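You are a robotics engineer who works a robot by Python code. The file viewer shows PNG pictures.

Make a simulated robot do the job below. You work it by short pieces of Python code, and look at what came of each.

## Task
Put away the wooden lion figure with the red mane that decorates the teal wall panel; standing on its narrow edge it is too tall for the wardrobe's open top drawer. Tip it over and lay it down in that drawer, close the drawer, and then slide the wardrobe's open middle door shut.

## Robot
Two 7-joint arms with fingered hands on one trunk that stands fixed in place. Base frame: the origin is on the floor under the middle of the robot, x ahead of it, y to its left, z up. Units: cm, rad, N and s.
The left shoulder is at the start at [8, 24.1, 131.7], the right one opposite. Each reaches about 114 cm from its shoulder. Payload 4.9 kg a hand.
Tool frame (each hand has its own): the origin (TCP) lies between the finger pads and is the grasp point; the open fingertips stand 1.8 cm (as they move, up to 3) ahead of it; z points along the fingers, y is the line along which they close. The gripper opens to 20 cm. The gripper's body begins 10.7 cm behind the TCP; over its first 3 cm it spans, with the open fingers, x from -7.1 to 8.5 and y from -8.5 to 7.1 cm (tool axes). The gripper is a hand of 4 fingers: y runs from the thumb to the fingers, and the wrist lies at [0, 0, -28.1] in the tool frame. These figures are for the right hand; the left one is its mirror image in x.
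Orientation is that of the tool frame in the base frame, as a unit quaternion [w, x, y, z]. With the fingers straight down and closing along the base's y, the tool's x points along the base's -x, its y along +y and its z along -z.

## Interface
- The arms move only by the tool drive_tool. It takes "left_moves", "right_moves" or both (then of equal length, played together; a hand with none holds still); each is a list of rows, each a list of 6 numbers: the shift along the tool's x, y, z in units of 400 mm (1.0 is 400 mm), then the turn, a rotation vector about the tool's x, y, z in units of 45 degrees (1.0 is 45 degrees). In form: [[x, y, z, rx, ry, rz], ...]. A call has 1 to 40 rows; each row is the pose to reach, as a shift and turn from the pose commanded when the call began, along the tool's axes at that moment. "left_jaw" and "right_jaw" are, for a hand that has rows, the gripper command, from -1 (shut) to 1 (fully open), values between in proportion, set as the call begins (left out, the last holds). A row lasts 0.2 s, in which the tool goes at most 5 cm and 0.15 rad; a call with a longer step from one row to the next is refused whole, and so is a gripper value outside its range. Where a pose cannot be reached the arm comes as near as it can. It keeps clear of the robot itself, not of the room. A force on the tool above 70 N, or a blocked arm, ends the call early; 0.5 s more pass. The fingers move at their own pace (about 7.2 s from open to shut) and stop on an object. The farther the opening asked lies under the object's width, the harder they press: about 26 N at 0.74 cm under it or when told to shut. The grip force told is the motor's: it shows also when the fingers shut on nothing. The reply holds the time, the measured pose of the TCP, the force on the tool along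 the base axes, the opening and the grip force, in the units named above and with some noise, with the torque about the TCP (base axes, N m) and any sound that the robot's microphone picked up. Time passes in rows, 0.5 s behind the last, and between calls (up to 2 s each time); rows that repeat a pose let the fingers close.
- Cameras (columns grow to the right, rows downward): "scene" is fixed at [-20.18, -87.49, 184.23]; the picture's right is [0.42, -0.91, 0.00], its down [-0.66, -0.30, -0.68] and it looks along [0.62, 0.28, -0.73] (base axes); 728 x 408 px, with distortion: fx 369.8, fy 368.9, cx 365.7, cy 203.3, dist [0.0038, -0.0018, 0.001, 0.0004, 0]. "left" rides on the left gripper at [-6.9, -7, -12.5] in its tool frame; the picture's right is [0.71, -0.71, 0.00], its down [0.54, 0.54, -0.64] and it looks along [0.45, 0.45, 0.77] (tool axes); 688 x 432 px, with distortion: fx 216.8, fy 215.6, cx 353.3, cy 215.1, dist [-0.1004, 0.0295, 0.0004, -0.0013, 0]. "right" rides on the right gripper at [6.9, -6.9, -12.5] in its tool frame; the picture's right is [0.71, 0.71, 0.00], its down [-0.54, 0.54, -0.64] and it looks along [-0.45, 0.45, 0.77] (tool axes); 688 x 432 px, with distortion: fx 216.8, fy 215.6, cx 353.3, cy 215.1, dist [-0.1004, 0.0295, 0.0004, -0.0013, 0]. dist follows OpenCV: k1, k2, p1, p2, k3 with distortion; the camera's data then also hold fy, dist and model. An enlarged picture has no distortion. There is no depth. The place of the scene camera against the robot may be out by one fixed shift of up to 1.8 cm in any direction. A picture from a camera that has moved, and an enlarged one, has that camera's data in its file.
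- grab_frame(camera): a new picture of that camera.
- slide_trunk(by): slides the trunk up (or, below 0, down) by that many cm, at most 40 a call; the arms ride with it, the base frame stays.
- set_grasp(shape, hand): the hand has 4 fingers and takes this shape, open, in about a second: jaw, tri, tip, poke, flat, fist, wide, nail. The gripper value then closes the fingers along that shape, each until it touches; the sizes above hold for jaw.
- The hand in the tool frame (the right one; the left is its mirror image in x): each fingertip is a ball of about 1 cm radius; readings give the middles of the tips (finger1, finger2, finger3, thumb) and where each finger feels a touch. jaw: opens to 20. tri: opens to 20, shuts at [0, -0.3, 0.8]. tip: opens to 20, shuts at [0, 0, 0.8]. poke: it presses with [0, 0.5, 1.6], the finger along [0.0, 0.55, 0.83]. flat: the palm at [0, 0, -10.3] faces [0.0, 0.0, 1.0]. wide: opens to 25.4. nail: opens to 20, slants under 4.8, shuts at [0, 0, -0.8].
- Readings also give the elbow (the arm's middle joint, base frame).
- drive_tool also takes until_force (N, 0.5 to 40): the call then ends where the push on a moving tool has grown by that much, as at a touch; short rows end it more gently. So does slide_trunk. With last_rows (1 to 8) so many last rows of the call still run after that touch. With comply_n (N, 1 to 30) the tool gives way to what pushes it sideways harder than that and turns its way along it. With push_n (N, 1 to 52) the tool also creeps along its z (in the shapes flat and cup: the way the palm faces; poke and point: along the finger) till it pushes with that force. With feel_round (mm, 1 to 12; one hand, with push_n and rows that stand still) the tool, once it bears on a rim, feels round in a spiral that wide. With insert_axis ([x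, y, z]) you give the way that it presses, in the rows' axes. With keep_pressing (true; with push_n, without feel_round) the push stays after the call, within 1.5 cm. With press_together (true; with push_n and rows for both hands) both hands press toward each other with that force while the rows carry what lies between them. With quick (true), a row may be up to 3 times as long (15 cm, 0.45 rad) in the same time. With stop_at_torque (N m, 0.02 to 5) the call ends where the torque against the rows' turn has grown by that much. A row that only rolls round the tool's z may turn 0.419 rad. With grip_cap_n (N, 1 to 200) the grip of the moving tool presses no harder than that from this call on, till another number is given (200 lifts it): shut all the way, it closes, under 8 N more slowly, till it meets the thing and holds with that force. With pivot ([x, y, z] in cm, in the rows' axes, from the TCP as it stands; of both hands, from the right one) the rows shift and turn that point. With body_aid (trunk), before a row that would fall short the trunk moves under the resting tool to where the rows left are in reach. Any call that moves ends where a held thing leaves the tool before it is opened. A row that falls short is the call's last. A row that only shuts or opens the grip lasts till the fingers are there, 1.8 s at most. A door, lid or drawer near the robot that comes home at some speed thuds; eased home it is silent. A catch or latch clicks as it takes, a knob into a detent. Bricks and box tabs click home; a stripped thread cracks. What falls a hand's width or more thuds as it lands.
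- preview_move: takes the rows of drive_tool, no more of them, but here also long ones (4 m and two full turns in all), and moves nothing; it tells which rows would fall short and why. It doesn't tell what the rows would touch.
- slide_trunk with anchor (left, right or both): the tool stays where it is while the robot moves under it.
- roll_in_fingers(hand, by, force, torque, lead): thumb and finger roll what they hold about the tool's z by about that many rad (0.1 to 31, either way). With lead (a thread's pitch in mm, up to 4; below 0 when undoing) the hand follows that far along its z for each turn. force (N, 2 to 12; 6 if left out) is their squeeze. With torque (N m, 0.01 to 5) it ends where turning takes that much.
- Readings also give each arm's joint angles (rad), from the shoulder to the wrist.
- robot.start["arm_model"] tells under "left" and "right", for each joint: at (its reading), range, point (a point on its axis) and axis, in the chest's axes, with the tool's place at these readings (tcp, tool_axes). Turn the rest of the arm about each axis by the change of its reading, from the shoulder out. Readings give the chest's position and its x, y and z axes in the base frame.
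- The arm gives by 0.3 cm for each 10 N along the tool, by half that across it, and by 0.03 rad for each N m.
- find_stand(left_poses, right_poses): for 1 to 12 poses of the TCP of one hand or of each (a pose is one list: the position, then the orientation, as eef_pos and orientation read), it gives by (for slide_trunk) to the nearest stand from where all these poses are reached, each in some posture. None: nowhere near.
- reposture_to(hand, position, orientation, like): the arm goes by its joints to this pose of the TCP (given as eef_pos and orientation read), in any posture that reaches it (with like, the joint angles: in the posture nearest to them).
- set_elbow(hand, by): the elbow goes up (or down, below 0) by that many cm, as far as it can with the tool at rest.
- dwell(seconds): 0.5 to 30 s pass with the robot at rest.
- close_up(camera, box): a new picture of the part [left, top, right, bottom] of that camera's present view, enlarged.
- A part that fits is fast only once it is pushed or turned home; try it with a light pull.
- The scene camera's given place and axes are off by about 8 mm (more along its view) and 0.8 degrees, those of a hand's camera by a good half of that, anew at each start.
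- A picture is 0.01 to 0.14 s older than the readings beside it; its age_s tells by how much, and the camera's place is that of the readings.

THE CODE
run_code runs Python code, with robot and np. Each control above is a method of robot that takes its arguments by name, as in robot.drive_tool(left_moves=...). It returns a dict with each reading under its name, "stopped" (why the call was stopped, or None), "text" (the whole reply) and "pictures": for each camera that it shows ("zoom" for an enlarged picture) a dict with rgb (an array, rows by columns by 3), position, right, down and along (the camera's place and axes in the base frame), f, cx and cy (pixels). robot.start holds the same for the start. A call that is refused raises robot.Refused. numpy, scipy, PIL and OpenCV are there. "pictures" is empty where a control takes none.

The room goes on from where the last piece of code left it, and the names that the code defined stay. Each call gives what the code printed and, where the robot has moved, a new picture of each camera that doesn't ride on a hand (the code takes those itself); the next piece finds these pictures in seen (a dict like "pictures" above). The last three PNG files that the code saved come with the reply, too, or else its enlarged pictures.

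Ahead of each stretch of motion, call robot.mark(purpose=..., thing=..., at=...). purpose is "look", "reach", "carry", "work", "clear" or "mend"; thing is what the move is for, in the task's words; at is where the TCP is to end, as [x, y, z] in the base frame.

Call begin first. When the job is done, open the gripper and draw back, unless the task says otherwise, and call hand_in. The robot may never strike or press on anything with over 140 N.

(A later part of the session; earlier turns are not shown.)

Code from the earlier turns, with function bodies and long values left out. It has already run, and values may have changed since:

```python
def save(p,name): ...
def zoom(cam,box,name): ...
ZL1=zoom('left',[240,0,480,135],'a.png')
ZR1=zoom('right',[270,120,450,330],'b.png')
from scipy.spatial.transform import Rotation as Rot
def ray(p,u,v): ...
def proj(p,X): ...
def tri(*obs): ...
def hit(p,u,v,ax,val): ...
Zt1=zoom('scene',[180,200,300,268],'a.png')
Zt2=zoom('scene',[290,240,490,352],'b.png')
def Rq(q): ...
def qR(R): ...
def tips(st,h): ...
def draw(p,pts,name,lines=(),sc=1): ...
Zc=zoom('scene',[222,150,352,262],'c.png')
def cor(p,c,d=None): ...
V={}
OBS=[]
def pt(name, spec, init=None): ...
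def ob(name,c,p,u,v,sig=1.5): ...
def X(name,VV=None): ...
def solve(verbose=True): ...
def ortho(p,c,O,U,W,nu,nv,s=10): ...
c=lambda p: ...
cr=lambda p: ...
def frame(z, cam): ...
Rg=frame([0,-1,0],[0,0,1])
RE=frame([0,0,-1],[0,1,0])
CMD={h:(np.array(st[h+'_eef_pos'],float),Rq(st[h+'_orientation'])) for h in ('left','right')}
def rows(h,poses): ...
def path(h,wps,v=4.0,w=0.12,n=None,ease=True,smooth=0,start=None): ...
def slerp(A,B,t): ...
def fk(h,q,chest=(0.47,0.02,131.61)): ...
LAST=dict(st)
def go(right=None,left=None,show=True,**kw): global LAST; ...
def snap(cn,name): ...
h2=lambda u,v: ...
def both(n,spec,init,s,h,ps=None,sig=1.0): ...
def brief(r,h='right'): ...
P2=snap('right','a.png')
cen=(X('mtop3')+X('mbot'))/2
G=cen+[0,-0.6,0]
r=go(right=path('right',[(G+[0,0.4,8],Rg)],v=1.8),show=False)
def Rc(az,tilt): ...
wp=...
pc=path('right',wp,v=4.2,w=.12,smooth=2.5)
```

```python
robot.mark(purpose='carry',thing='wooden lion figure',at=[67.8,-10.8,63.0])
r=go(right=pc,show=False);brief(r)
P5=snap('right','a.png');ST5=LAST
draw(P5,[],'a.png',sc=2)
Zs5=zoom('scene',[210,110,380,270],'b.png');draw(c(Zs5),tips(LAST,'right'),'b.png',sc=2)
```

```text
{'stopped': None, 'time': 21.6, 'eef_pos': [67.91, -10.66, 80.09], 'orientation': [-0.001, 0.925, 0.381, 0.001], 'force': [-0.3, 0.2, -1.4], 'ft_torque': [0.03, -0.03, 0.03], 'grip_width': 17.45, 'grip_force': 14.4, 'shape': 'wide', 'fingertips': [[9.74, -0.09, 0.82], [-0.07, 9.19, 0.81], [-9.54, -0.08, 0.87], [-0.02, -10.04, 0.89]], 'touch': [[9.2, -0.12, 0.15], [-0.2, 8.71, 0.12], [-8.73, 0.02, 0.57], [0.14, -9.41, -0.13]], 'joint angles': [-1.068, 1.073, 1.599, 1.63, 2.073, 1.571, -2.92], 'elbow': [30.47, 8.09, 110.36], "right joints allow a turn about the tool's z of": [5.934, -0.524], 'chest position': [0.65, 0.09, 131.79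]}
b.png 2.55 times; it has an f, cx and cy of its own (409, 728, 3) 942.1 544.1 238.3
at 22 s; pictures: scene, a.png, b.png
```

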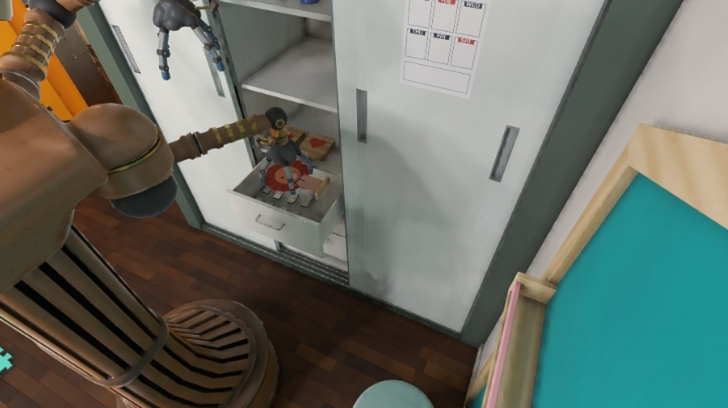

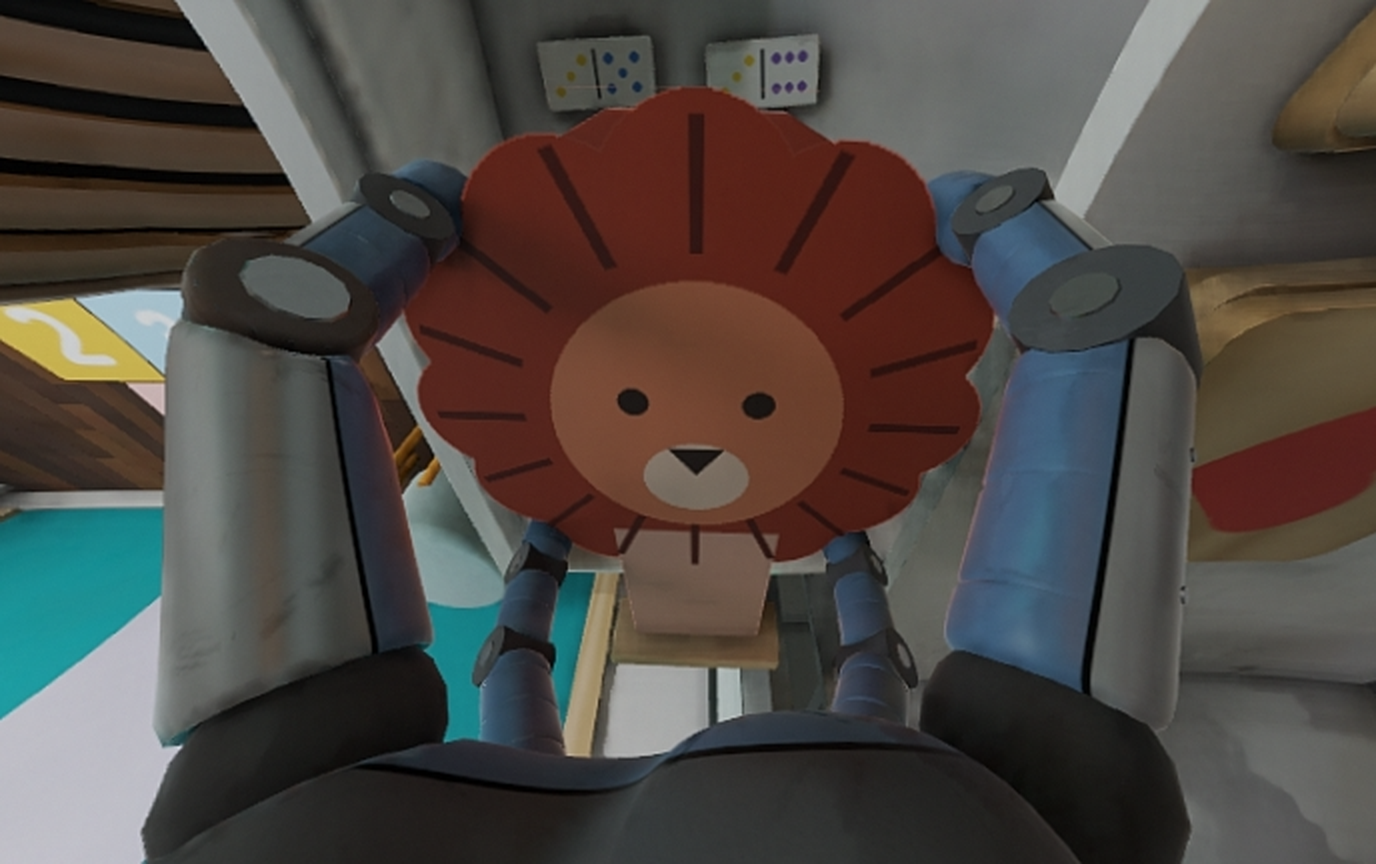

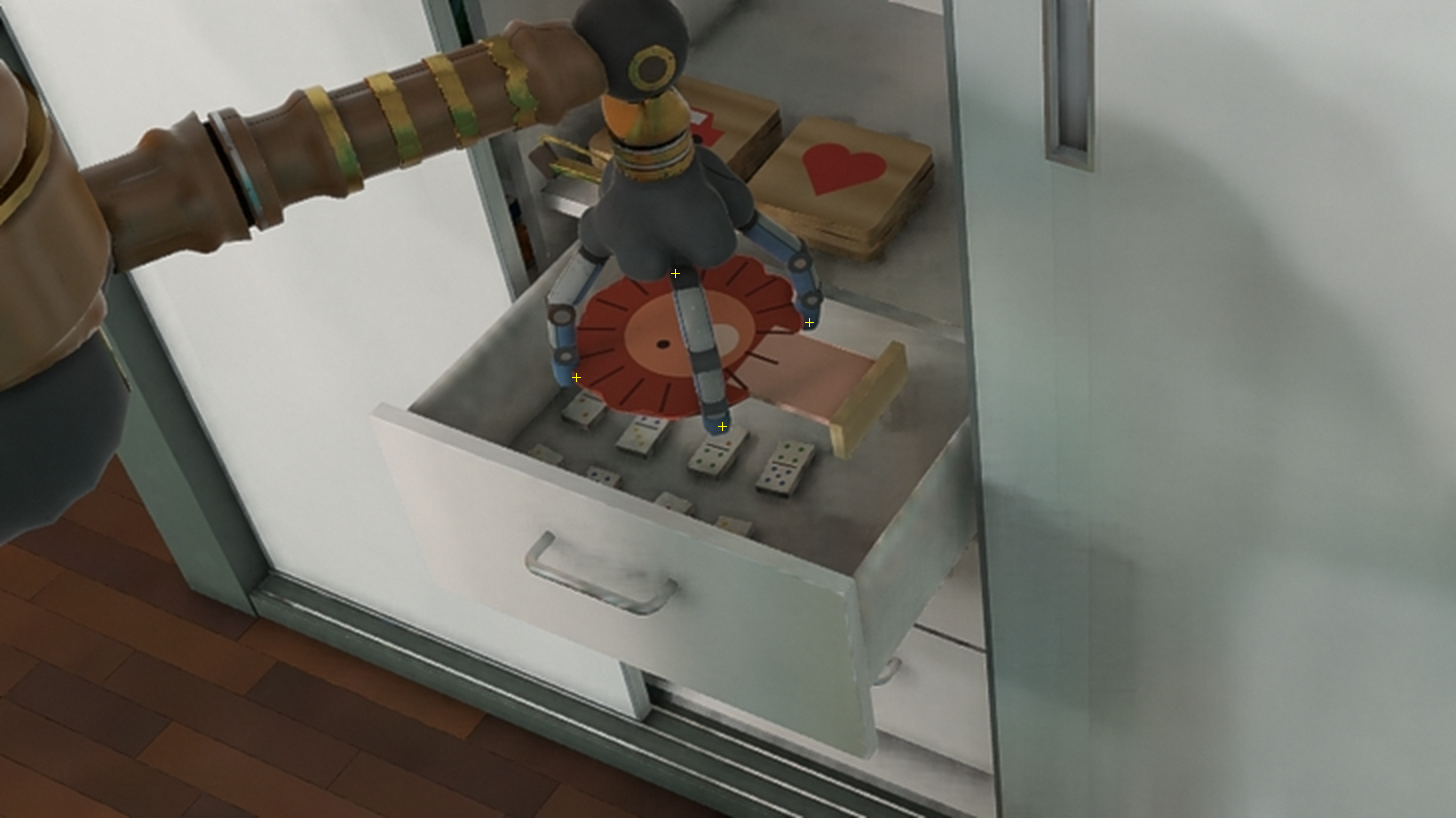

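```python
OBS[:]=[(o[:5]+(2.0,) if o[2] is P2 else o) for o in OBS]
T5=tips(ST5,'right');print(T5)
for n,i,u,v in [('r5f2',1,808,321),('r5f3',2,716,424),('r5th',3,567,376)]:
    pt(n,list(T5[i]));ob(n,'scene',Zs5,*h2(u,v),1.0)
ob('d2','right',P5,*h2(763,73),1.0)
pt('d6',[None,None,'zd'],[62,0,62]);ob('d6','right',P5,*h2(597,73),1.0);ob('d6','left',ZL1,358,164)
ob('ftl','scene',Zs5,*h2(371,413));ob('ftr','scene',Zs5,*h2(845,592))
ob('d3','scene',Zs5,*h2(719,449));ob('d4','scene',Zs5,*h2(785,465))
pt('ftr_in',[None,'yr','zt'],[55,-32,75]);ob('ftr_in','scene',Zs5,*h2(855,578));ob('ftr_in','scene',Zc,482,267)
pt('footA5',[None]*3,[63,-28,82]);ob('footA5','scene',Zs5,*h2(840,429));ob('footA5','right',P5,*h2(613,662))
pt('footB5',[None]*3,[73,-28,82]);ob('footB5','scene',Zs5,*h2(904,345));ob('footB5','right',P5,*h2(779,669))
solve()
print('front inner',hit(cr(P5),*h2(243,0),2,V['zt']),hit(cr(P5),*h2(345,195),2,V['zt']),'outer',hit(cr(P5),*h2(181,0),2,V['zt']),hit(cr(P5),*h2(497,567),2,V['zt']))
zs=X('shl')[2]
print('shelf',hit(cr(P5),*h2(1209,0),2,zs),hit(cr(P5),*h2(1086,212),2,zs))
for z in (72,73,74): print('side',z,hit(c(Zs5),*h2(862,568),2,z),hit(c(Zs5),*h2(968,420),2,z),hit(cr(P5),*h2(595,572),2,z),hit(cr(P5),*h2(595,560),2,z))
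H5=zoom('right',[230,240,470,380],'a.png')
```

```text
[[ 74.76  -3.73  79.3 ]
 [ 74.33 -17.23  79.27]
 [ 61.08 -17.32  79.2 ]
 [ 60.83  -3.54  79.21]]
scene [ 0.06 -0.49 -0.21] [ 0.28  0.54 -0.21]
left [0.15 0.04 0.07] [ 0.07 -0.15 -0.16]
right [-0.42  0.24 -0.33] [ 0.09 -0.19  0.53]
rf1 [ 18.98 -54.3  132.41] sd [0 0 0] res [3.85]
rf2 [ 29.92 -43.41 132.41] sd [0 0 0] res [2.11]
rth [ 29.87 -65.22 132.44] sd [0 0 0] res [6.1]
lf3 [ 47.1    9.24 129.81] sd [0 0 0] res [1.4]
ftl [52.98 11.63 75.49] sd [0.17 0.23 0.29] res [0.53 0.3  1.64 0.77]
ftr [ 52.9  -32.84  75.49] sd [0.22 0.17 0.29] res [0.71 1.07 1.16]
fbr [ 52.9  -32.84  53.5 ] sd [0.22 0.17 0.5 ] res [0.7 1.4]
d1 [72.06  6.05 62.55] sd [0.2  0.22 0.29] res [0.1  0.35 1.42]
d2 [70.98 -0.39 62.55] sd [0.16 0.16 0.29] res [0.32 0.81 1.23 0.36]
d4 [ 72.13 -14.23  62.55] sd [0.27 0.24 0.29] res [0.36 0.56 0.46]
d3 [71.29 -7.43 62.55] sd [0.22 0.21 0.29] res [1.46 0.71 2.13]
shl [79.88 13.47 77.72] sd [0.25 0.27 0.48] res [1.29 0.32 1.01]
r1f1 [ 12.86 -93.01 131.62] sd [0 0 0] res [2.]
r1f2 [ 12.86 -92.97 116.11] sd [0 0 0] res [2.74]
r1f3 [ 28.22 -93.03 116.11] sd [0 0 0] res [3.17]
r1th [ 28.28 -92.99 131.6 ] sd [0 0 0] res [2.38]
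eyeA [  24.21 -104.42  121.93] sd [0.14 0.12 0.2 ] res [0.12 0.45 1.99]
eyeB [  20.04 -104.41  121.94] sd [0.13 0.11 0.2 ] res [0.17 0.53 2.21]
nose [  22.15 -104.42  118.51] sd [0.14 0.12 0.21] res [0.11 0.19 1.6 ]
mtop [  18.57 -104.43  129.36] sd [0.13 0.11 0.17] res [0.25 0.19]
mtop2 [  19.89 -104.44  126.47] sd [0.13 0.11 0.18] res [0.53 0.43]
mbot [  22.2 -104.4  112.3] sd [0.14 0.12 0.24] res [0.26 0.46 1.18]
bodyTA [  25.73 -104.38  114.92] sd [0.15 0.12 0.23] res [0.74 0.98 1.59]
bodyA [  25.79 -104.46  104.46] sd [0.16 0.14 0.29] res [1.01 1.2  0.83]
bodyB [  18.57 -104.37  104.63] sd [0.13 0.13 0.27] res [0.87 0.83 0.72]
side [ 37.56 -99.96 109.72] sd [0.21 0.13 0.3 ] res [0.73 0.52]
rail [  35.82 -101.13  108.38] sd [0.2  0.13 0.29] res [0.07 0.05]
footB [  17.25 -106.72  104.5 ] sd [0.13 0.14 0.27] res [0.77 0.89]
mtop3 [  22.11 -104.43  130.03] sd [0.14 0.11 0.17] res [0.05 0.57 3.24]
mtop4 [  22.13 -104.46  126.87] sd [0.14 0.11 0.18] res [0.36 0.22 2.81]
r5f2 [ 74.33 -17.23  79.27] sd [0 0 0] res [1.38]
r5f3 [ 61.08 -17.32  79.2 ] sd [0 0 0] res [1.51]
r5th [60.83 -3.54 79.21] sd [0 0 0] res [2.44]
d6 [61.97 -0.38 62.55] sd [0.15 0.17 0.29] res [0.05 0.12]
ftr_in [ 54.46 -32.84  75.49] sd [0.25 0.17 0.29] res [0.91 0.34]
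footA5 [ 62.46 -27.72  81.82] sd [0.19 0.25 0.19] res [0.34 0.27]
footB5 [ 72.33 -27.84  82.18] sd [0.21 0.25 0.2 ] res [0.72 0.5 ]
front inner [55.    0.86 75.49] [54.99 -3.87 75.49] outer [53.4   0.72 75.49] [ 53.16 -27.71  75.49]
shelf [79.97  0.68 77.72] [79.98 -3.8  77.72]
side 72 [ 58.03 -31.19  72.  ] [ 75.94 -31.14  72.  ] [ 58.5  -33.83  72.  ] [ 58.82 -31.98  72.  ]
side 73 [ 57.32 -31.7   73.  ] [ 75.08 -31.65  73.  ] [ 58.97 -32.18  73.  ] [ 59.27 -30.42  73.  ]
side 74 [ 56.62 -32.2   74.  ] [ 74.22 -32.15  74.  ] [ 59.44 -30.53  74.  ] [ 59.73 -28.86  74.  ]
a.png 2.66 times; it has an f, cx and cy of its own (433, 688, 3) 577.1 352.1 -54.7
at 22 s; pictures: a.png
```

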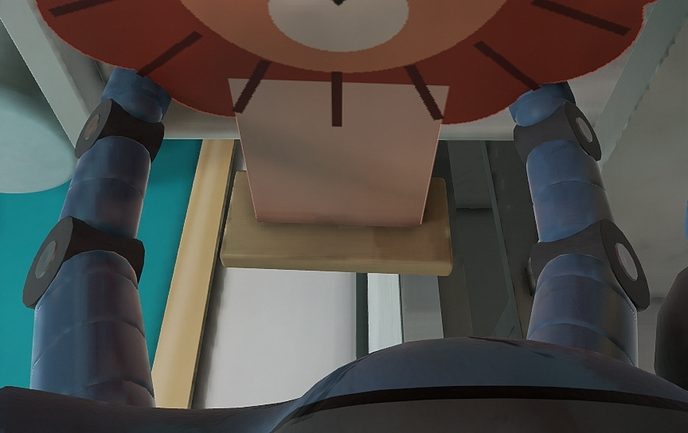

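```python
robot.mark(purpose='carry',thing='wooden lion figure',at=[67.6,-11.1,63.5])
r=go(right=path('right',[([67.6,-11.1,65.5],RE)],v=2.5),show=False);brief(r)
if not r['stopped'] and abs(r['right_force'][2]+1.2)<2:
    r=go(right=path('right',[([67.6,-11.1,62.5],RE)],v=0.3,ease=False),until_force=2.0,show=False);brief(r)
P6=snap('right','a.png');ST6=LAST
Zs6=zoom('scene',[215,130,375,250],'b.png')
```

```text
{'stopped': None, 'time': 23.7, 'eef_pos': [67.59, -10.91, 65.69], 'orientation': [-0.001, 0.925, 0.381, 0.001], 'force': [0.5, 0.0, -0.8], 'ft_torque': [0.06, 0.01, -0.01], 'grip_width': 17.45, 'grip_force': 13.9, 'shape': 'wide', 'fingertips': [[9.74, -0.09, 0.82], [-0.07, 9.19, 0.81], [-9.54, -0.08, 0.87], [-0.02, -10.04, 0.89]], 'touch': [[9.14, -0.15, 0.23], [-0.19, 8.68, 0.2], [-8.82, 0.05, 0.64], [0.09, -9.45, -0.03]], 'joint angles': [-1.023, 0.935, 1.696, 1.393, 2.192, 1.361, -2.829], 'elbow': [29.98, 4.1, 104.85], "right joints allow a turn about the tool's z of": [5.934, -0.524], 'chest position': [0.65, 0.08, 131.79]}
{'stopped': "stopped in row 10 (right hand): the force on the tool changed by as much as was asked; the commanded pose now lies on the row's line, as far along as the tool got", 'time': 26.4, 'eef_pos': [67.59, -10.87, 63.04], 'orientation': [0.002, 0.925, 0.381, -0.002], 'force': [0.0, 0.1, 0.4], 'ft_torque': [-0.09, 0.09, 0.01], 'grip_width': 17.41, 'grip_force': 13.9, 'shape': 'wide', 'fingertips': [[9.74, -0.09, 0.82], [-0.07, 9.19, 0.81], [-9.54, -0.08, 0.87], [-0.02, -10.04, 0.89]], 'touch': [[9.24, -0.14, 0.28], [-0.24, 8.67, 0.18], [-8.86, -0.02, 0.53], [0.06, -9.36, -0.03]], 'joint angles': [-1.005, 0.911, 1.7, 1.332, 2.199, 1.318, -2.803], 'elbow': [30.22, 3.16, 103.88], "right joints allow a turn about the tool's z of": [5.934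, -0.524], 'chest position': [0.66, 0.08, 131.78], 'stopped in row 10 (right hand)': "the force on the tool changed by as much as was asked; the commanded pose now lies on the row's line, as far along as the tool got"}
b.png 3.40 times; it has an f, cx and cy of its own (409, 728, 3) 1255.5 604.0 249.6
at 26 s; pictures: scene, a.png, b.png
```

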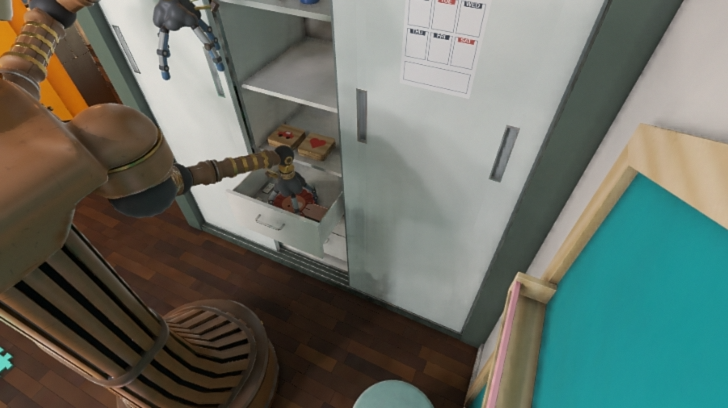

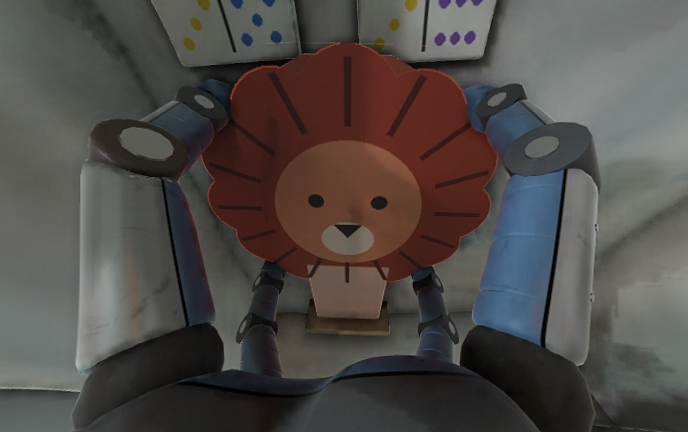

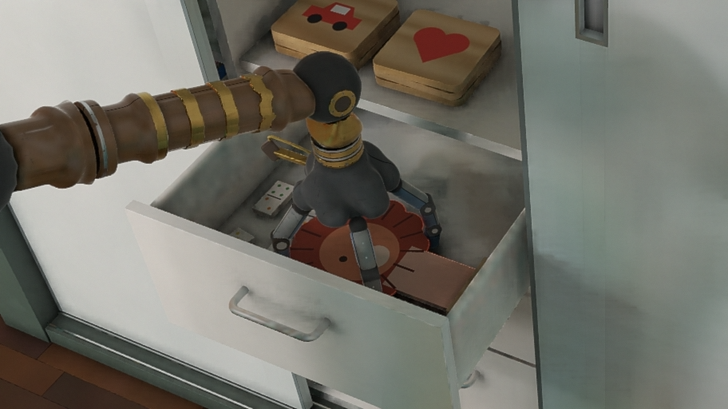

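```python
Zh1=zoom('scene',[305,80,425,148],'a.png')
Zh2=zoom('scene',[445,120,565,188],'b.png')
Zh3=zoom('scene',[180,0,400,124],'c.png')
pt('hL',['xh',None,'zh'],[50,-5,68]);pt('hR',['xh',None,'zh'],[50,-16,68])
print('handle',tri((c(Zt1),461,120),(cor(ZL1,'left'),466,232),(cr(ZR1),420,172)),tri((c(Zt1),597,177),(cor(ZL1,'left'),564,132),(cr(ZR1),386,143)))
print('handle roots',hit(c(Zt1),484,90,0,53),hit(c(Zt1),628,146,0,53))
print('lower drawer line',hit(c(Zc),527,300,0,79),hit(c(Zc),576,319,0,79))
print('plinth',hit(c(Zt1),138,184,2,0),hit(c(Zt2),618,364,2,0))
xp=69.2
print('plinth top',hit(c(Zt1),130,158,0,xp),hit(c(Zt2),624,349,0,xp))
for z in (3,4,5):
    print(z,'mid door',hit(c(Zt2),214,168,2,z),hit(c(Zt2),621,339,2,z),hit(c(Zt2),628,341,2,z),'left door',hit(c(Zt1),590,308,2,z),hit(c(Zt1),603,293,2,z),hit(c(Zt1),157,128,2,z))
```

```text
a.png 5.99 times; it has an f, cx and cy of its own (409, 728, 3) 2215.4 368.3 740.9
b.png 5.99 times; it has an f, cx and cy of its own (409, 728, 3) 2215.4 -469.7 500.5
c.png 3.29 times; it has an f, cx and cy of its own (409, 728, 3) 1214.8 612.7 669.9
handle (array([49.76, -4.66, 68.09]), array([0.23, 0.05, 0.25])) (array([ 49.72, -16.22,  68.33]), array([0.16, 0.08, 0.23]))
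handle roots [53.   -4.32 68.03] [ 53.   -16.25  67.96]
lower drawer line [ 79.   -21.61  36.13] [ 79.   -29.34  35.99]
plinth [69.59 70.23  0.  ] [ 69.47 -97.58   0.  ]
plinth top [69.2  68.61  5.6 ] [ 69.2  -97.48   5.42]
3 mid door [ 71.76 -33.66   3.  ] [ 71.63 -96.86   3.  ] [ 71.76 -97.81   3.  ] left door [74.84 15.53  3.  ] [76.93 15.4   3.  ] [74.97 71.17  3.  ]
4 mid door [ 71.25 -33.96   4.  ] [ 71.12 -96.81   4.  ] [ 71.25 -97.75   4.  ] left door [74.31 14.96  4.  ] [76.4  14.83  4.  ] [74.44 70.3   4.  ]
5 mid door [ 70.74 -34.26   5.  ] [ 70.61 -96.76   5.  ] [ 70.74 -97.7    5.  ] left door [73.79 14.39  5.  ] [75.86 14.26  5.  ] [73.91 69.42  5.  ]
at 26 s; pictures: a.png, b.png, c.png
```

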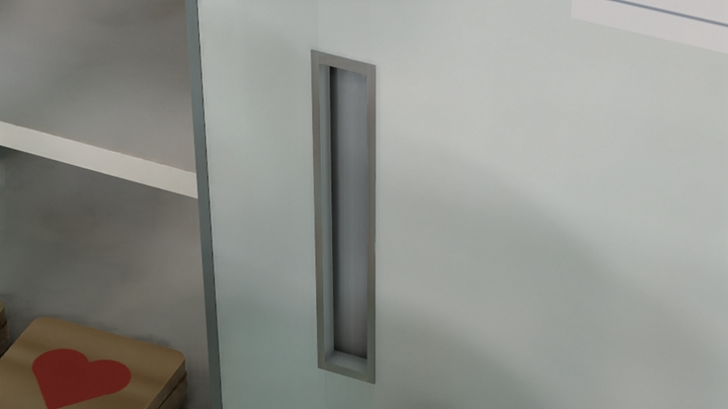

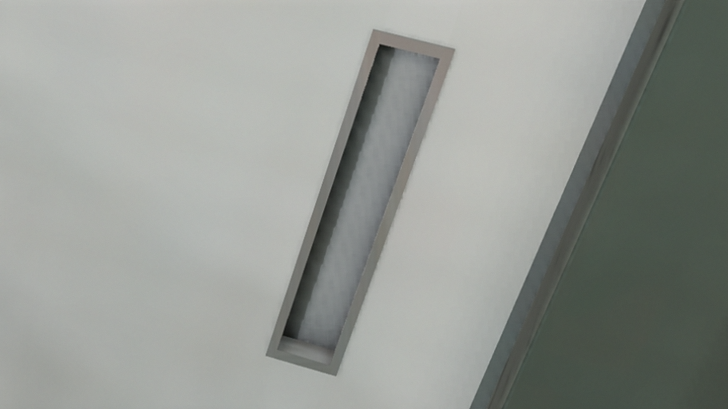

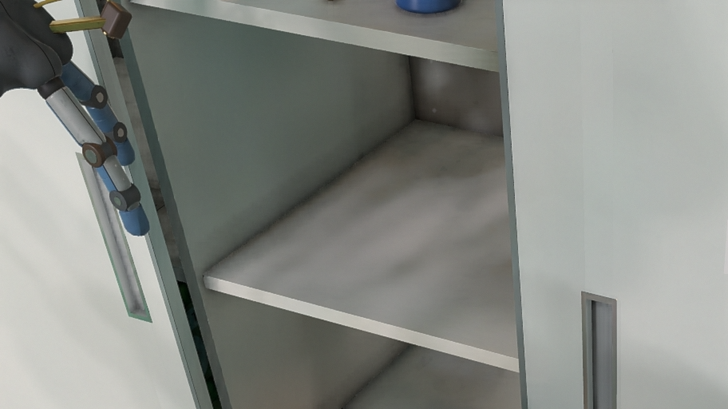

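```python
XD=70.4
print([hit(c(Zh1),u,v,0,XD) for u,v in [(319,64),(367,74),(325,360),(367,372)]])
print([hit(c(Zh2),u,v,0,XD) for u,v in [(379,44),(440,58),(278,349),(329,363)]])
o=hit(c(Zh1),325,360,0,XD);print('back corner',hit(c(Zh1),334,347,1,o[1]),hit(c(Zh1),334,347,2,o[2]))
o=hit(c(Zh2),278,349,0,XD);print('back corner',hit(c(Zh2),283,335,2,o[2]))
print('edge',hit(c(Zh1),185,0,0,XD),hit(c(Zh1),211,400,0,XD))
print('pull from start view',hit(cr(ZR1),165,266,0,XD),hit(cr(ZR1),180,273,0,XD))
robot.mark(purpose='clear',thing='wooden lion figure',at=[66.5,-11,81])
p0,R0=CMD['right']
r=go(right=[(p0,R0)],right_jaw=0.53,show=False);brief(r)
P7=snap('right','a.png')
if r['right_grip_width']>18.9:
    r=go(right=path('right',[(p0+[0,0,8],RE),([66.5,-11,81],RE)],v=3.5,smooth=1),show=False);brief(r)
P8=snap('right','b.png')
Zs8=zoom('scene',[215,130,375,250],'c.png')
```

```text
[array([ 70.4 , -42.37, 125.57]), array([ 70.4 , -45.06, 125.66]), array([ 70.4 , -42.34, 107.03]), array([ 70.4 , -44.97, 107.03])]
[array([ 70.4 , -87.09, 125.44]), array([ 70.4 , -89.75, 125.48]), array([ 70.4 , -87.09, 106.81]), array([ 70.4 , -89.65, 106.85])]
back corner [ 71.58 -42.34 107.13] [ 71.71 -42.28 107.03]
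back corner [ 71.56 -87.1  106.81]
edge [ 70.4  -34.8  127.35] [ 70.4  -34.69 101.65]
pull from start view [ 70.4  -44.68 107.18] [ 70.4  -42.37 107.04]
{'stopped': None, 'time': 27.9, 'eef_pos': [67.59, -10.84, 62.99], 'orientation': [0.001, 0.924, 0.382, 0.001], 'force': [-0.4, -0.2, -0.4], 'mean force': [0.01, -0.18, -0.17], 'ft_torque': [0.0, 0.01, -0.02], 'grip_width': 19.38, 'grip_force': 0.0, 'shape': 'wide', 'fingertips': [[10.8, -0.07, 0.77], [-0.02, 10.72, 0.78], [-10.7, -0.01, 0.87], [0.05, -10.71, 0.89]], 'joint angles': [-1.005, 0.911, 1.702, 1.332, 2.204, 1.318, -2.806], 'elbow': [30.22, 3.16, 103.88], "right joints allow a turn about the tool's z of": [5.934, -0.524], 'chest position': [0.64, 0.08, 131.79]}
{'stopped': None, 'time': 29.8, 'eef_pos': [66.49, -11.02, 81.1], 'orientation': [-0.003, 0.923, 0.385, 0.001], 'force': [0.0, 0.4, -0.3], 'ft_torque': [0.01, 0.02, -0.01], 'grip_width': 19.44, 'grip_force': 0.1, 'shape': 'wide', 'fingertips': [[10.73, -0.04, 0.8], [-0.02, 10.72, 0.78], [-10.7, -0.01, 0.87], [0.05, -10.71, 0.89]], 'joint angles': [-1.094, 1.068, 1.599, 1.691, 2.084, 1.604, -2.957], 'elbow': [29.49, 8.72, 110.15], "right joints allow a turn about the tool's z of": [6.109, -0.349], 'chest position': [0.62, 0.1, 131.79]}
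c.png 3.40 times; it has an f, cx and cy of its own (409, 728, 3) 1255.5 604.0 249.6
at 30 s; pictures: scene, a.png, b.png, c.png
```

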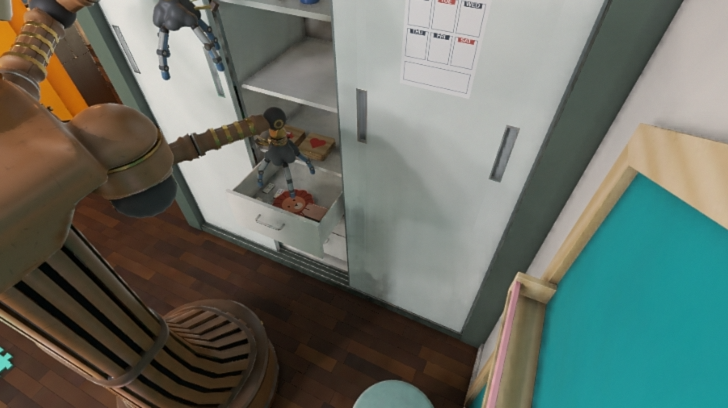

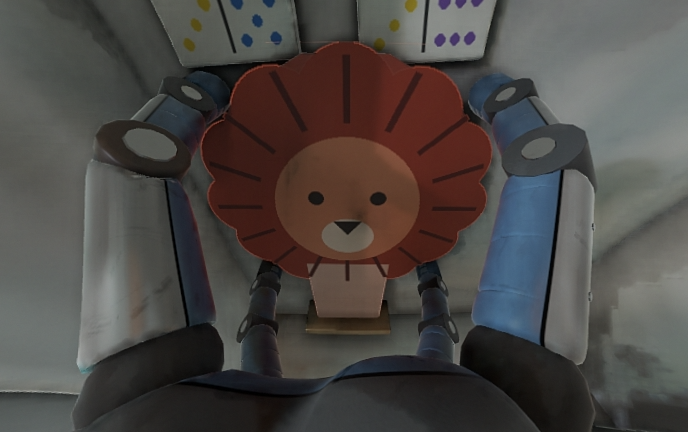

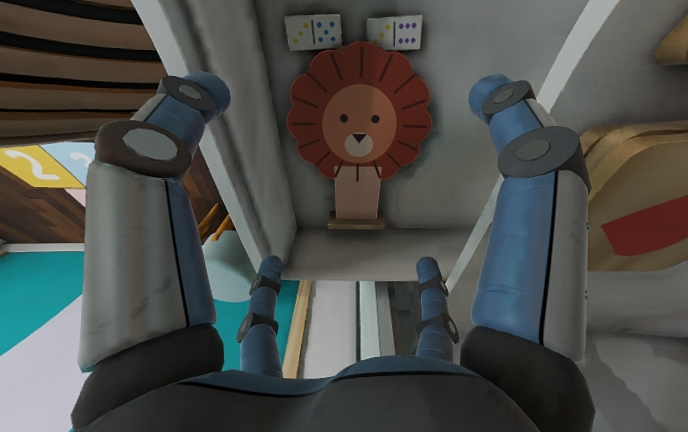

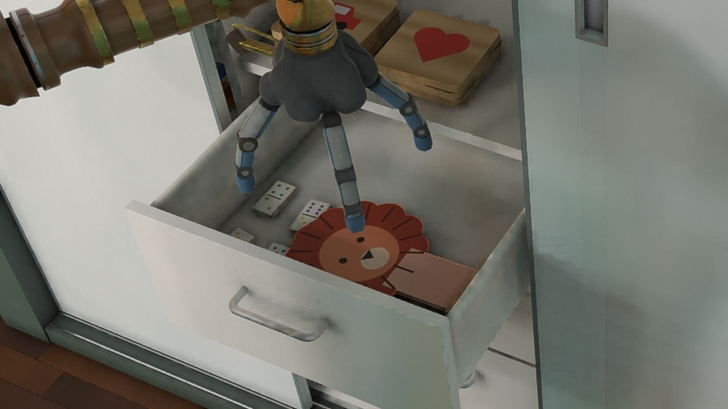

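```python
RP=Rc(0,38)
wp=[([55,-17,85],slerp(RE,RP,.35)),([46,-22,80],slerp(RE,RP,.7)),([47,-23,69],RP)]
pd_=path('right',wp,v=3,w=.1,smooth=2.5)
def boxd(P,lo,hi): return np.linalg.norm(np.maximum(np.maximum(np.array(lo)-P,P-np.array(hi)),0),axis=1).min()
for i,(p,R) in enumerate(pd_):
    out=[]
    for sp in (1.2,1.8):
        rr=max(10.7-sp*0.2*(i+1),2)
        L=np.array([[a*q,b*q,z] for a,b in((1,0),(0,1),(-1,0),(0,-1)) for q,z in((rr,1.8),(rr*.45+4.3,-5.5))]);P=p+L@R.T
        out+=[boxd(P,[53,-33,53],[55,12,75.5]),boxd(P,[49,-17,67],[53,-4,69]),boxd(P,[70.4,-98,0],[73,-34.6,200])]
    print(i,p,np.array(out))
print(robot.preview_move(right_moves=rows('right',pd_+[([x,-23,69],RP) for x in (52,60,70,78)]))['text'])
```

```text
0 [ 65.9  -11.31  81.21] [ 4.99 11.62 15.72  5.05 11.65 15.81]
1 [ 64.67 -11.95  81.63] [ 4.26 11.11 14.93  4.35 11.17 15.11]
2 [ 62.85 -12.9   82.27] [ 3.88 10.67 13.82  3.92 10.74 14.13]
3 [ 61.02 -13.86  82.9 ] [ 4.03 10.65 13.25  4.11 10.7  13.71]
4 [ 59.21 -14.81  83.5 ] [ 4.55 10.81 13.3   4.49 10.9  13.9 ]
5 [ 57.46 -15.73  83.88] [ 5.41 10.81 13.92  5.19 10.96 14.6 ]
6 [ 55.78 -16.62  83.99] [ 6.32 10.63 14.96  5.93 10.81 15.68]
7 [ 54.16 -17.49  83.87] [ 6.04 10.44 16.3   6.07 10.6  17.  ]
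8 [ 52.62 -18.33  83.48] [ 5.19 10.2  17.79  5.33 10.31 18.45]
9 [ 51.14 -19.14  82.86] [ 4.37  9.92 19.26  4.59  9.95 19.9 ]
10 [ 49.71 -19.94  82.06] [ 4.08  9.66 19.14  4.32  9.61 20.02]
11 [ 48.51 -20.64  81.1 ] [ 4.55  9.3  19.26  4.66  9.17 20.34]
12 [ 47.57 -21.25  79.93] [ 5.4   8.76 19.51  5.3   8.56 20.78]
13 [ 46.93 -21.75  78.53] [ 5.41  8.   19.8   4.75  7.73 21.2 ]
14 [ 46.56 -22.15  76.92] [ 4.04  7.07 20.07  3.38  6.73 21.57]
15 [ 46.47 -22.43  75.09] [ 2.33  6.07 20.26  2.34  5.63 21.81]
16 [ 46.63 -22.63  73.07] [ 1.19  5.19 20.34  2.38  4.7  21.92]
17 [ 46.81 -22.81  71.04] [ 1.55  4.23 20.46  2.65  3.95 22.03]
18 [ 46.94 -22.94  69.67] [ 1.83  3.22 20.62  2.88  3.52 22.2 ]
19 [ 47. -23.  69.] [ 2.01  2.84 20.79  3.06  3.62 22.4 ]
right hand would fall short: row 12, 13, 14, 15, 16, 17, 18, 19, 20, 21, 22, 23, 24 (row 12: joint 5, 7 at its end (1 is at the shoulder); short by 1.0 cm and 0.052 rad; another posture of the arm reaches the last pose; with body_aid the robot looks for a place from which the rows are in reach)
right fingertips at the last pose, as now bent (base frame): [[83.3, -30.6, 74.3], [74.0, -30.5, 62.4], [74.0, -15.4, 62.5], [83.3, -15.5, 74.4]]
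at 30 s; pictures: scene
```

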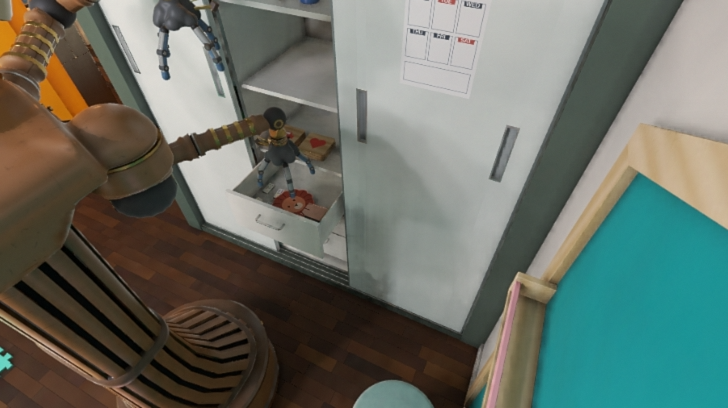

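```python
def Rz(a): return Rot.from_rotvec([0,0,np.radians(a)]).as_matrix()
def pv(**k):
    t=robot.preview_move(**{h+'_moves':rows(h,v) for h,v in k.items()})['text']
    return ' | '.join(l[:170] for l in t.split('\n') if 'fingertips' not in l)
for y in (-23,2):
  for az in (0,-20,-35):
    for tilt in (38,50,60):
        RP=Rc(az,tilt)
        wp=[([55,(-11+y)/2,85],slerp(RE,RP,.4)),([45,y,80],slerp(RE,RP,.75)),([46,y,69],RP)]
        q=path('right',wp,v=3,w=.12,smooth=2.5)
        print(y,az,tilt,len(q),pv(right=q+[([x,y,69],RP) for x in (52,60,70,78)]))
RL0=CMD['left'][1]
def RLd(yaw,tilt): return Rz(yaw)@Rot.from_rotvec([0,-np.radians(90-tilt),0]).as_matrix()@np.diag([-1.,1,-1])
for yaw,tilt in ((-15,0),(-15,15)):
    RL=RLd(yaw,tilt)
    print(yaw,tilt,pv(left=path('left',[([58,-20,125],slerp(RL0,RL,.6)),([65,-44,118],RL)],smooth=2)+[([70,y,118],RL) for y in (-44,-30,-10,10)]))
```

```text
-23 0 38 17 right hand would fall short: row 11, 12, 13, 14, 15, 16, 17, 18, 19, 20, 21 (row 11: joint 5, 7 at its end (1 is at the shoulder); short by 2.4 cm and 0.122 rad; another 
-23 0 50 17 right hand would fall short: row 12, 13, 14, 15, 16, 17, 18, 19, 20, 21 (row 12: joint 5, 7 at its end (1 is at the shoulder); short by 1.0 cm and 0.052 rad; another post
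-23 0 60 16 right hand would fall short: row 13, 14, 15, 16, 17, 18 (row 13: the arm would meet the other arm; short by 1.0 cm and 0.052 rad; another posture of the arm reaches the l
-23 -20 38 20 right hand would fall short: row 12, 13, 14, 15, 16, 17, 18, 19, 20, 21, 22, 23, 24 (row 12: joint 5, 7 at its end (1 is at the shoulder); short by 2.0 cm and 0.105 rad; 
-23 -20 50 19 right hand would fall short: row 13, 14, 15, 16, 17, 18, 19, 20, 21, 22 (row 13: joint 5 at its end (1 is at the shoulder); short by 1.2 cm and 0.07 rad; another posture 
-23 -20 60 19 right hand would fall short: row 16, 17, 18, 19 (row 16: the arm would meet the robot's body; short by 0.6 cm and 0.035 rad; another posture of the arm reaches the last p
-23 -35 38 22 right hand would fall short: row 13, 14, 15, 16, 17, 18, 19, 20, 21, 22, 23, 24, 25 (row 13: the arm would meet the robot's body; short by 0.8 cm and 0.052 rad; another p
-23 -35 50 21 right hand would fall short: row 17, 18, 19, 20, 21 (row 17: the arm would meet the robot's body; short by 1.5 cm and 0.087 rad; another posture of the arm reaches the la
-23 -35 60 21 every row is in reach
2 0 38 17 right hand would fall short: row 11, 12, 13, 14, 15, 16, 17, 18, 19, 20, 21 (row 11: the arm would meet the robot's body; short by 1.3 cm and 0.07 rad; another posture of
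2 0 50 17 right hand would fall short: row 13, 14, 15, 16, 17, 18, 19 (row 13: the arm would meet the robot's body; short by 0.8 cm and 0.035 rad; another posture of the arm reache
2 0 60 16 every row is in reach
2 -20 38 20 right hand would fall short: row 12, 13, 14, 15, 16, 17, 18, 19, 20, 21, 22, 23 (row 12: the arm would meet the robot's body; short by 0.8 cm and 0.035 rad; another postu
2 -20 50 19 right hand would fall short: row 13, 14, 15, 16, 17, 18, 19 (row 13: the arm would meet the robot's body; short by 0.5 cm and 0.035 rad; another posture of the arm reache
2 -20 60 19 every row is in reach
2 -35 38 22 right hand would fall short: row 13, 14, 15, 16, 17, 18, 19, 20, 21, 22, 23, 24, 25, 26 (row 13: the arm would meet the robot's body; short by 1.7 cm and 0.105 rad; anoth
2 -35 50 21 right hand would fall short: row 14, 15, 16, 17, 18, 19, 20, 21, 22, 23, 24 (row 14: the arm would meet the robot's body; short by 1.5 cm and 0.105 rad; another posture o
2 -35 60 21 every row is in reach
-15 0 left hand would fall short: row 20, 21 (row 20: the arm would meet the other arm; short by 8.2 cm and 0.0 rad; another posture of the arm reaches the last pose; with body
-15 15 left hand would fall short: row 19, 20 (row 19: the arm would meet the other arm; short by 8.1 cm and 0.0 rad; another posture of the arm reaches the last pose; with body
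at 30 s; pictures: scene
```

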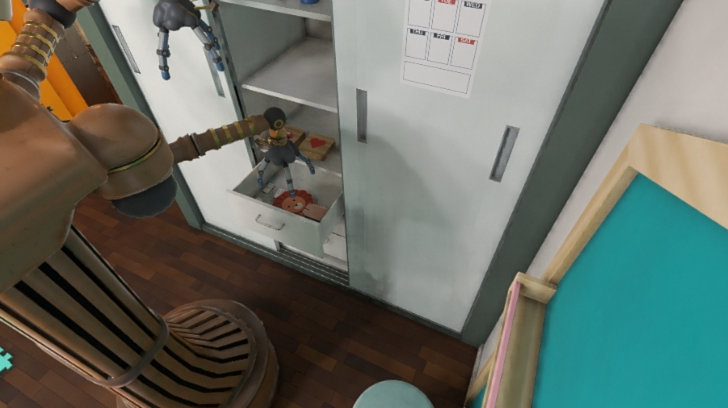

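```python
def RRd(yaw,tilt,roll): return RLd(yaw,tilt)@Rz(roll)   # roll 0: tool y = +y, 90: up, 180: -y
for yaw,tilt,roll in ((15,20,90),(15,10,90),(0,20,90),(15,10,135),(15,0,180),(20,10,120)):
    RR=RRd(yaw,tilt,roll)
    q=path('right',[([59,-20,92],slerp(RE,RR,.3)),([58,-36,106],slerp(RE,RR,.75)),([63,-44.5,113],RR)],smooth=2)
    print(yaw,tilt,roll,len(q),pv(right=q+[([70,y,113],RR) for y in (-44,-35,-25,-15,-5)]))
def RcL(az,tilt):
    R=Rc(az,tilt); return R@Rz(90)
print(RcL(0,90)@np.array([-1,-1,0])/2**.5)
RR=RRd(15,20,90)
for az,tilt in ((0,38),(-15,38),(-15,45),(15,45)):
    RL=RcL(az,tilt)
    ql=path('left',[([54,19,120],slerp(RL0,RL,.15)),([48,17,92],slerp(RL0,RL,.6)),([45,6,75],RL),([47,3,68],RL)],smooth=3)
    qr=path('right',[([59,-20,92],slerp(RE,RR,.3)),([58,-36,106],slerp(RE,RR,.75)),([63,-44.5,113],RR)],smooth=2)
    ql=ql+[([x,3,68],RL) for x in (52,60,70,78)]
    qr=qr+[qr[-1]]*(len(ql)-len(qr))
    print(az,tilt,len(ql),pv(left=ql,right=qr))
```

```text
15 20 90 16 right hand would fall short: row 7, 8, 9, 10, 11, 12, 13, 14, 15, 16, 17, 18, 19, 20, 21 (row 7: joint 5, 6, 7 at its end (1 is at the shoulder); short by 1.8 cm and 0.05
15 10 90 17 right hand would fall short: row 7, 8, 9, 10, 11, 12, 13, 14, 15, 16, 17, 18, 19, 20, 21, 22 (row 7: joint 5, 7 at its end (1 is at the shoulder); short by 0.6 cm and 0.0
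0 20 90 15 right hand would fall short: row 8, 9, 10, 11, 12, 13, 14, 15, 16, 17, 18, 19 (row 8: joint 5, 7 at its end (1 is at the shoulder); short by 1.1 cm and 0.035 rad; another
15 10 135 15 right hand would fall short: row 7, 8, 9, 10, 11, 12, 13, 14, 15, 16, 17, 18, 19, 20 (row 7: joint 5, 7 at its end (1 is at the shoulder); short by 2.6 cm and 0.087 rad; 
15 0 180 16 right hand would fall short: row 7, 8, 9, 10, 11, 12, 13, 14, 15, 16, 17, 18, 19, 20, 21 (row 7: joint 5, 6, 7 at its end (1 is at the shoulder); short by 2.3 cm and 0.08
20 10 120 15 right hand would fall short: row 6, 7, 8, 9, 10, 11, 12, 13, 14, 15, 16, 17, 18, 19, 20 (row 6: joint 5, 7 at its end (1 is at the shoulder); short by 0.8 cm and 0.035 ra
[1. 0. 0.]
0 38 24 left hand would fall short: row 10, 11, 12, 13, 14, 15, 16, 17, 18, 19, 20, 21, 22, 23, 24 (row 10: joint 4 at its end (1 is at the shoulder); short by 3.9 cm and 0.087 r | right hand would fall short: row 7, 8, 9, 10, 11, 12, 13, 14, 15, 16, 17, 18, 19, 20, 21, 22, 23, 24 (row 7: joint 5, 6, 7 at its end (1 is at the shoulder); short by 1.8
-15 38 24 left hand would fall short: row 10, 11, 12, 13, 14, 15, 16, 17, 18, 19, 20, 21, 22, 23, 24 (row 10: joint 4 at its end (1 is at the shoulder); short by 2.9 cm and 0.052 r | right hand would fall short: row 7, 8, 9, 10, 11, 12, 13, 14, 15, 16, 17, 18, 19, 20, 21, 22, 23, 24 (row 7: joint 5, 6, 7 at its end (1 is at the shoulder); short by 1.8
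-15 45 24 left hand would fall short: row 11, 12, 13, 14, 15, 16, 17, 18, 19, 20, 21, 22, 23, 24 (row 11: joint 4 at its end (1 is at the shoulder); short by 3.8 cm and 0.07 rad; a | right hand would fall short: row 7, 8, 9, 10, 11, 12, 13, 14, 15, 16, 17, 18, 19, 20, 21, 22, 23, 24 (row 7: joint 5, 6, 7 at its end (1 is at the shoulder); short by 1.8
15 45 24 left hand would fall short: row 10, 11, 12, 13, 14 (row 10: joint 4 at its end (1 is at the shoulder); short by 1.0 cm and 0.017 rad; the last pose is in reach with the t | right hand would fall short: row 7, 8, 9, 10, 11, 12, 13, 14, 15, 16, 17, 18, 19, 20, 21, 22, 23, 24 (row 7: joint 5, 6, 7 at its end (1 is at the shoulder); short by 1.8
at 30 s; pictures: scene
```

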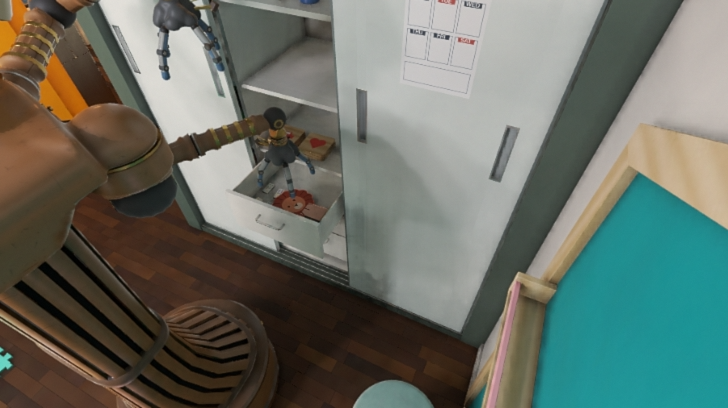

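```python
for y,az,t0,t1,az1,roll in ((2,0,57,42,0,0),(2,0,55,45,0,0),(2,-10,55,42,-10,0),(2,-10,57,45,-10,-30),(2,10,55,45,0,0),(2,0,60,50,0,0),(2,0,60,45,-10,0),(2,0,58,45,0,-45)):
    RP=Rc(az,t0)@Rz(roll);RQ=Rc(az1,t1)@Rz(roll)
    wp=[([56,(-11+y)/2,84],slerp(RE,RP,.4)),([46,y,80],slerp(RE,RP,.75)),([46.5,y,70],RP)]
    q=path('right',wp,v=3,w=.12,smooth=2.5)
    push=[([50+28*s,y,70-2*s],slerp(RP,RQ,s)) for s in (0,.25,.5,.75,1)]
    back=[([66,y-3,68],slerp(RP,RQ,.7)),([56,-20,64],Rc(-25,58)@Rz(roll)),([50,-40,60],Rc(-45,60)@Rz(roll))]
    print(y,az,t0,t1,roll,len(q),pv(right=q+push+back))
```

```text
2 0 57 42 0 16 right hand would fall short: row 16 (row 16: the arm would meet the robot's body; short by 0.7 cm and 0.035 rad; another posture of the arm reaches the last pose; with bo
2 0 55 45 0 16 right hand would fall short: row 14, 15, 16 (row 14: the arm would meet the robot's body; short by 0.7 cm and 0.035 rad; another posture of the arm reaches the last pose;
2 -10 55 42 0 18 every row is in reach
2 -10 57 45 -30 14 every row is in reach
2 10 55 45 0 15 right hand would fall short: row 13, 14, 15, 16, 17 (row 13: the arm would meet the robot's body; short by 2.1 cm and 0.087 rad; another posture of the arm reaches the la
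2 0 60 50 0 16 every row is in reach
2 0 60 45 0 16 every row is in reach
2 0 58 45 -45 14 right hand would fall short: row 11 (row 11: the arm would meet the robot's body; short by 1.2 cm and 0.035 rad; another posture of the arm reaches the last pose; with bo
at 30 s; pictures: scene
```

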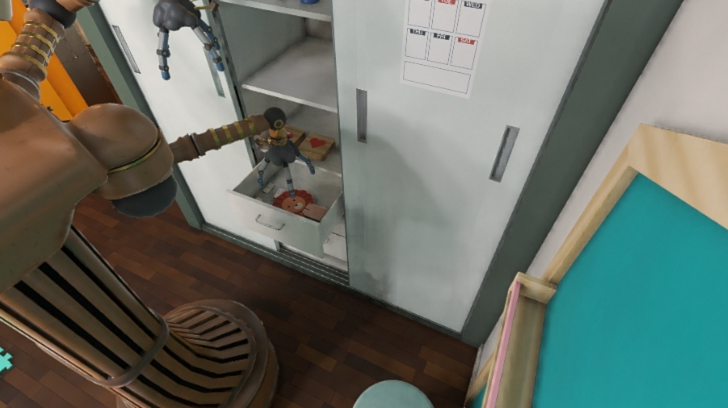

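```python
RP=Rc(-10,57);RQ=Rc(-8,42);y=2.5
wp=[([56,-4,84],slerp(RE,RP,.4)),([45.5,y,80],slerp(RE,RP,.75)),([46,y,70.5],RP)]
q=path('right',wp,v=3,w=.11,smooth=2.5)
M=[]
for i,(p,R) in enumerate(q):
    for sp in (1.1,1.8):
        rr=max(10.7-sp*0.2*(i+1),2)
        L=np.array([[a*u,b*u,z] for a,b in((1,0),(0,1),(-1,0),(0,-1)) for u,z in((rr,1.8),(rr*.45+4.3,-5.5))]);P=p+L@R.T
        M.append([boxd(P,[53,-33,53],[55,12,75.5]),boxd(P,[49,-17,67],[53,-4,69])])
print(np.min(M,0))
t=pv(right=q+[([50+28*s,y,70.5-2*s],slerp(RP,RQ,s)) for s in (0,.5,1)]);print(t)
if t.startswith('every') and np.min(M)>1.9:
    robot.mark(purpose='reach',thing="wardrobe's top drawer",at=[50.5,y,70.5])
    r=go(right=q,right_jaw=-0.9,show=False);brief(r)
    P9=snap('right','a.png')
```

```text
[1.43 2.74]
every row is in reach
at 30 s; pictures: scene
```

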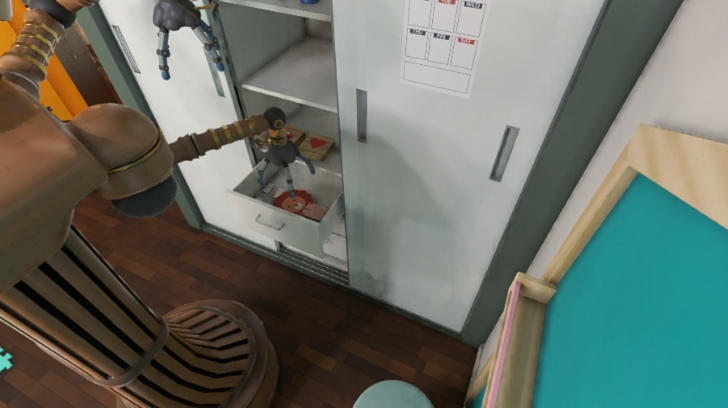

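```python
wp=[([56,-4,84.5],slerp(RE,RP,.4)),([45.3,y,81],slerp(RE,RP,.72)),([46.3,y,70.5],RP)]
q=path('right',wp,v=2.0,w=.1,smooth=2.5)
M=[]
for i,(p,R) in enumerate(q):
    for sp in (1.2,1.8):
        rr=max(10.7-sp*0.2*(i+1),2)
        L=np.array([[a*u,b*u,z] for a,b in((1,0),(0,1),(-1,0),(0,-1)) for u,z in((rr,1.8),(rr*.45+4.3,-5.5))]);P=p+L@R.T
        M.append([boxd(P,[53,-33,53],[55,12,75.5]),boxd(P,[49,-17,67],[53,-4,69])])
print(len(q),np.min(M,0))
t=pv(right=q+[([50+28*s,y,70.5-2*s],slerp(RP,RQ,s)) for s in (0,.5,1)]);print(t)
if t.startswith('every') and np.min(M)>1.9:
    robot.mark(purpose='reach',thing="wardrobe's top drawer",at=[50.5,y,70.5])
    r=go(right=q,right_jaw=-0.9,show=False);brief(r)
    P9=snap('right','a.png')
```

```text
22 [1.88 2.88]
right hand would fall short: row 16, 17 (row 16: the arm would meet the robot's body; short by 0.4 cm and 0.017 rad; another posture of the arm reaches the last pose; wit
at 30 s; pictures: scene
```

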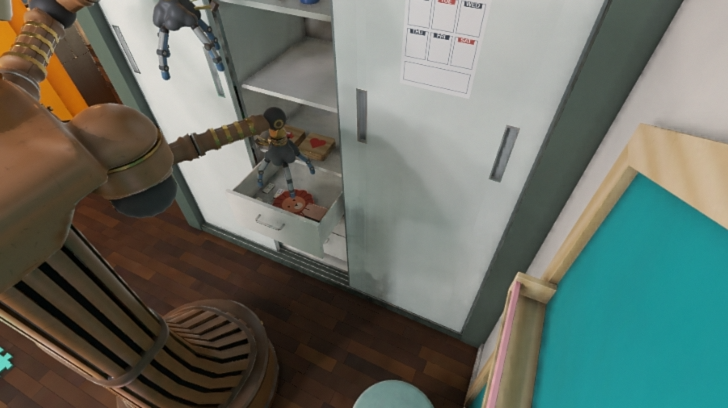

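```python
RP=Rc(-12,60)
wp=[([56,-4,84],Rc(45,84)),([46.3,y,80.5],Rc(5,70)),([46.3,y,70.5],RP)]
q=path('right',wp,v=2.0,w=.11,smooth=2.5)
M=[]
for i,(p,R) in enumerate(q):
    rr=max(10.7-1.3*0.2*(i+1),2)
    L=np.array([[a*u,b*u,z] for a,b in((1,0),(0,1),(-1,0),(0,-1)) for u,z in((rr,1.8),(rr*.45+4.3,-5.5))]);P=p+L@R.T
    M.append([boxd(P,[53,-33,53],[55,12,75.5]),boxd(P,[49,-17,67],[53,-4,69])])
print(len(q),np.array(M)[:,0],np.min(M,0))
t=pv(right=q+[([50+28*s,y,70.5-2*s],slerp(RP,RQ,s)) for s in (0,.5,1)]);print(t)
if t.startswith('every') and np.min(M)>1.6:
    robot.mark(purpose='reach',thing="wardrobe's top drawer",at=[50.5,y,70.5])
    r=go(right=q,right_jaw=-0.9,show=False);brief(r)
    P9=snap('right','a.png')
```

```text
21 [5.08 4.51 4.28 4.58 5.02 5.8  6.61 5.73 5.24 4.9  5.09 5.97 5.53 4.86 3.96 2.89 1.99 1.72 1.7  1.77 1.91] [1.7 2.7]
every row is in reach
{'stopped': None, 'time': 34.4, 'eef_pos': [46.07, 2.32, 70.51], 'orientation': [-0.077, 0.849, -0.459, 0.248], 'force': [-1.3, 0.2, 0.3], 'ft_torque': [0.01, -0.01, 0.02], 'grip_width': 1.31, 'grip_force': 0.0, 'shape': 'wide', 'fingertips': [[1.4, -0.06, 0.77], [0.14, 1.51, 0.81], [-1.38, -0.09, 0.64], [0.04, -1.64, 0.86]], 'joint angles': [-1.798, 1.353, 2.374, 2.026, 2.534, 0.524, -1.335], 'elbow': [1.16, 18.21, 119.23], "right joints allow a turn about the tool's z of": [0.0, 0.0], 'chest position': [0.52, 0.24, 131.65]}
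at 34 s; pictures: scene, a.png
```

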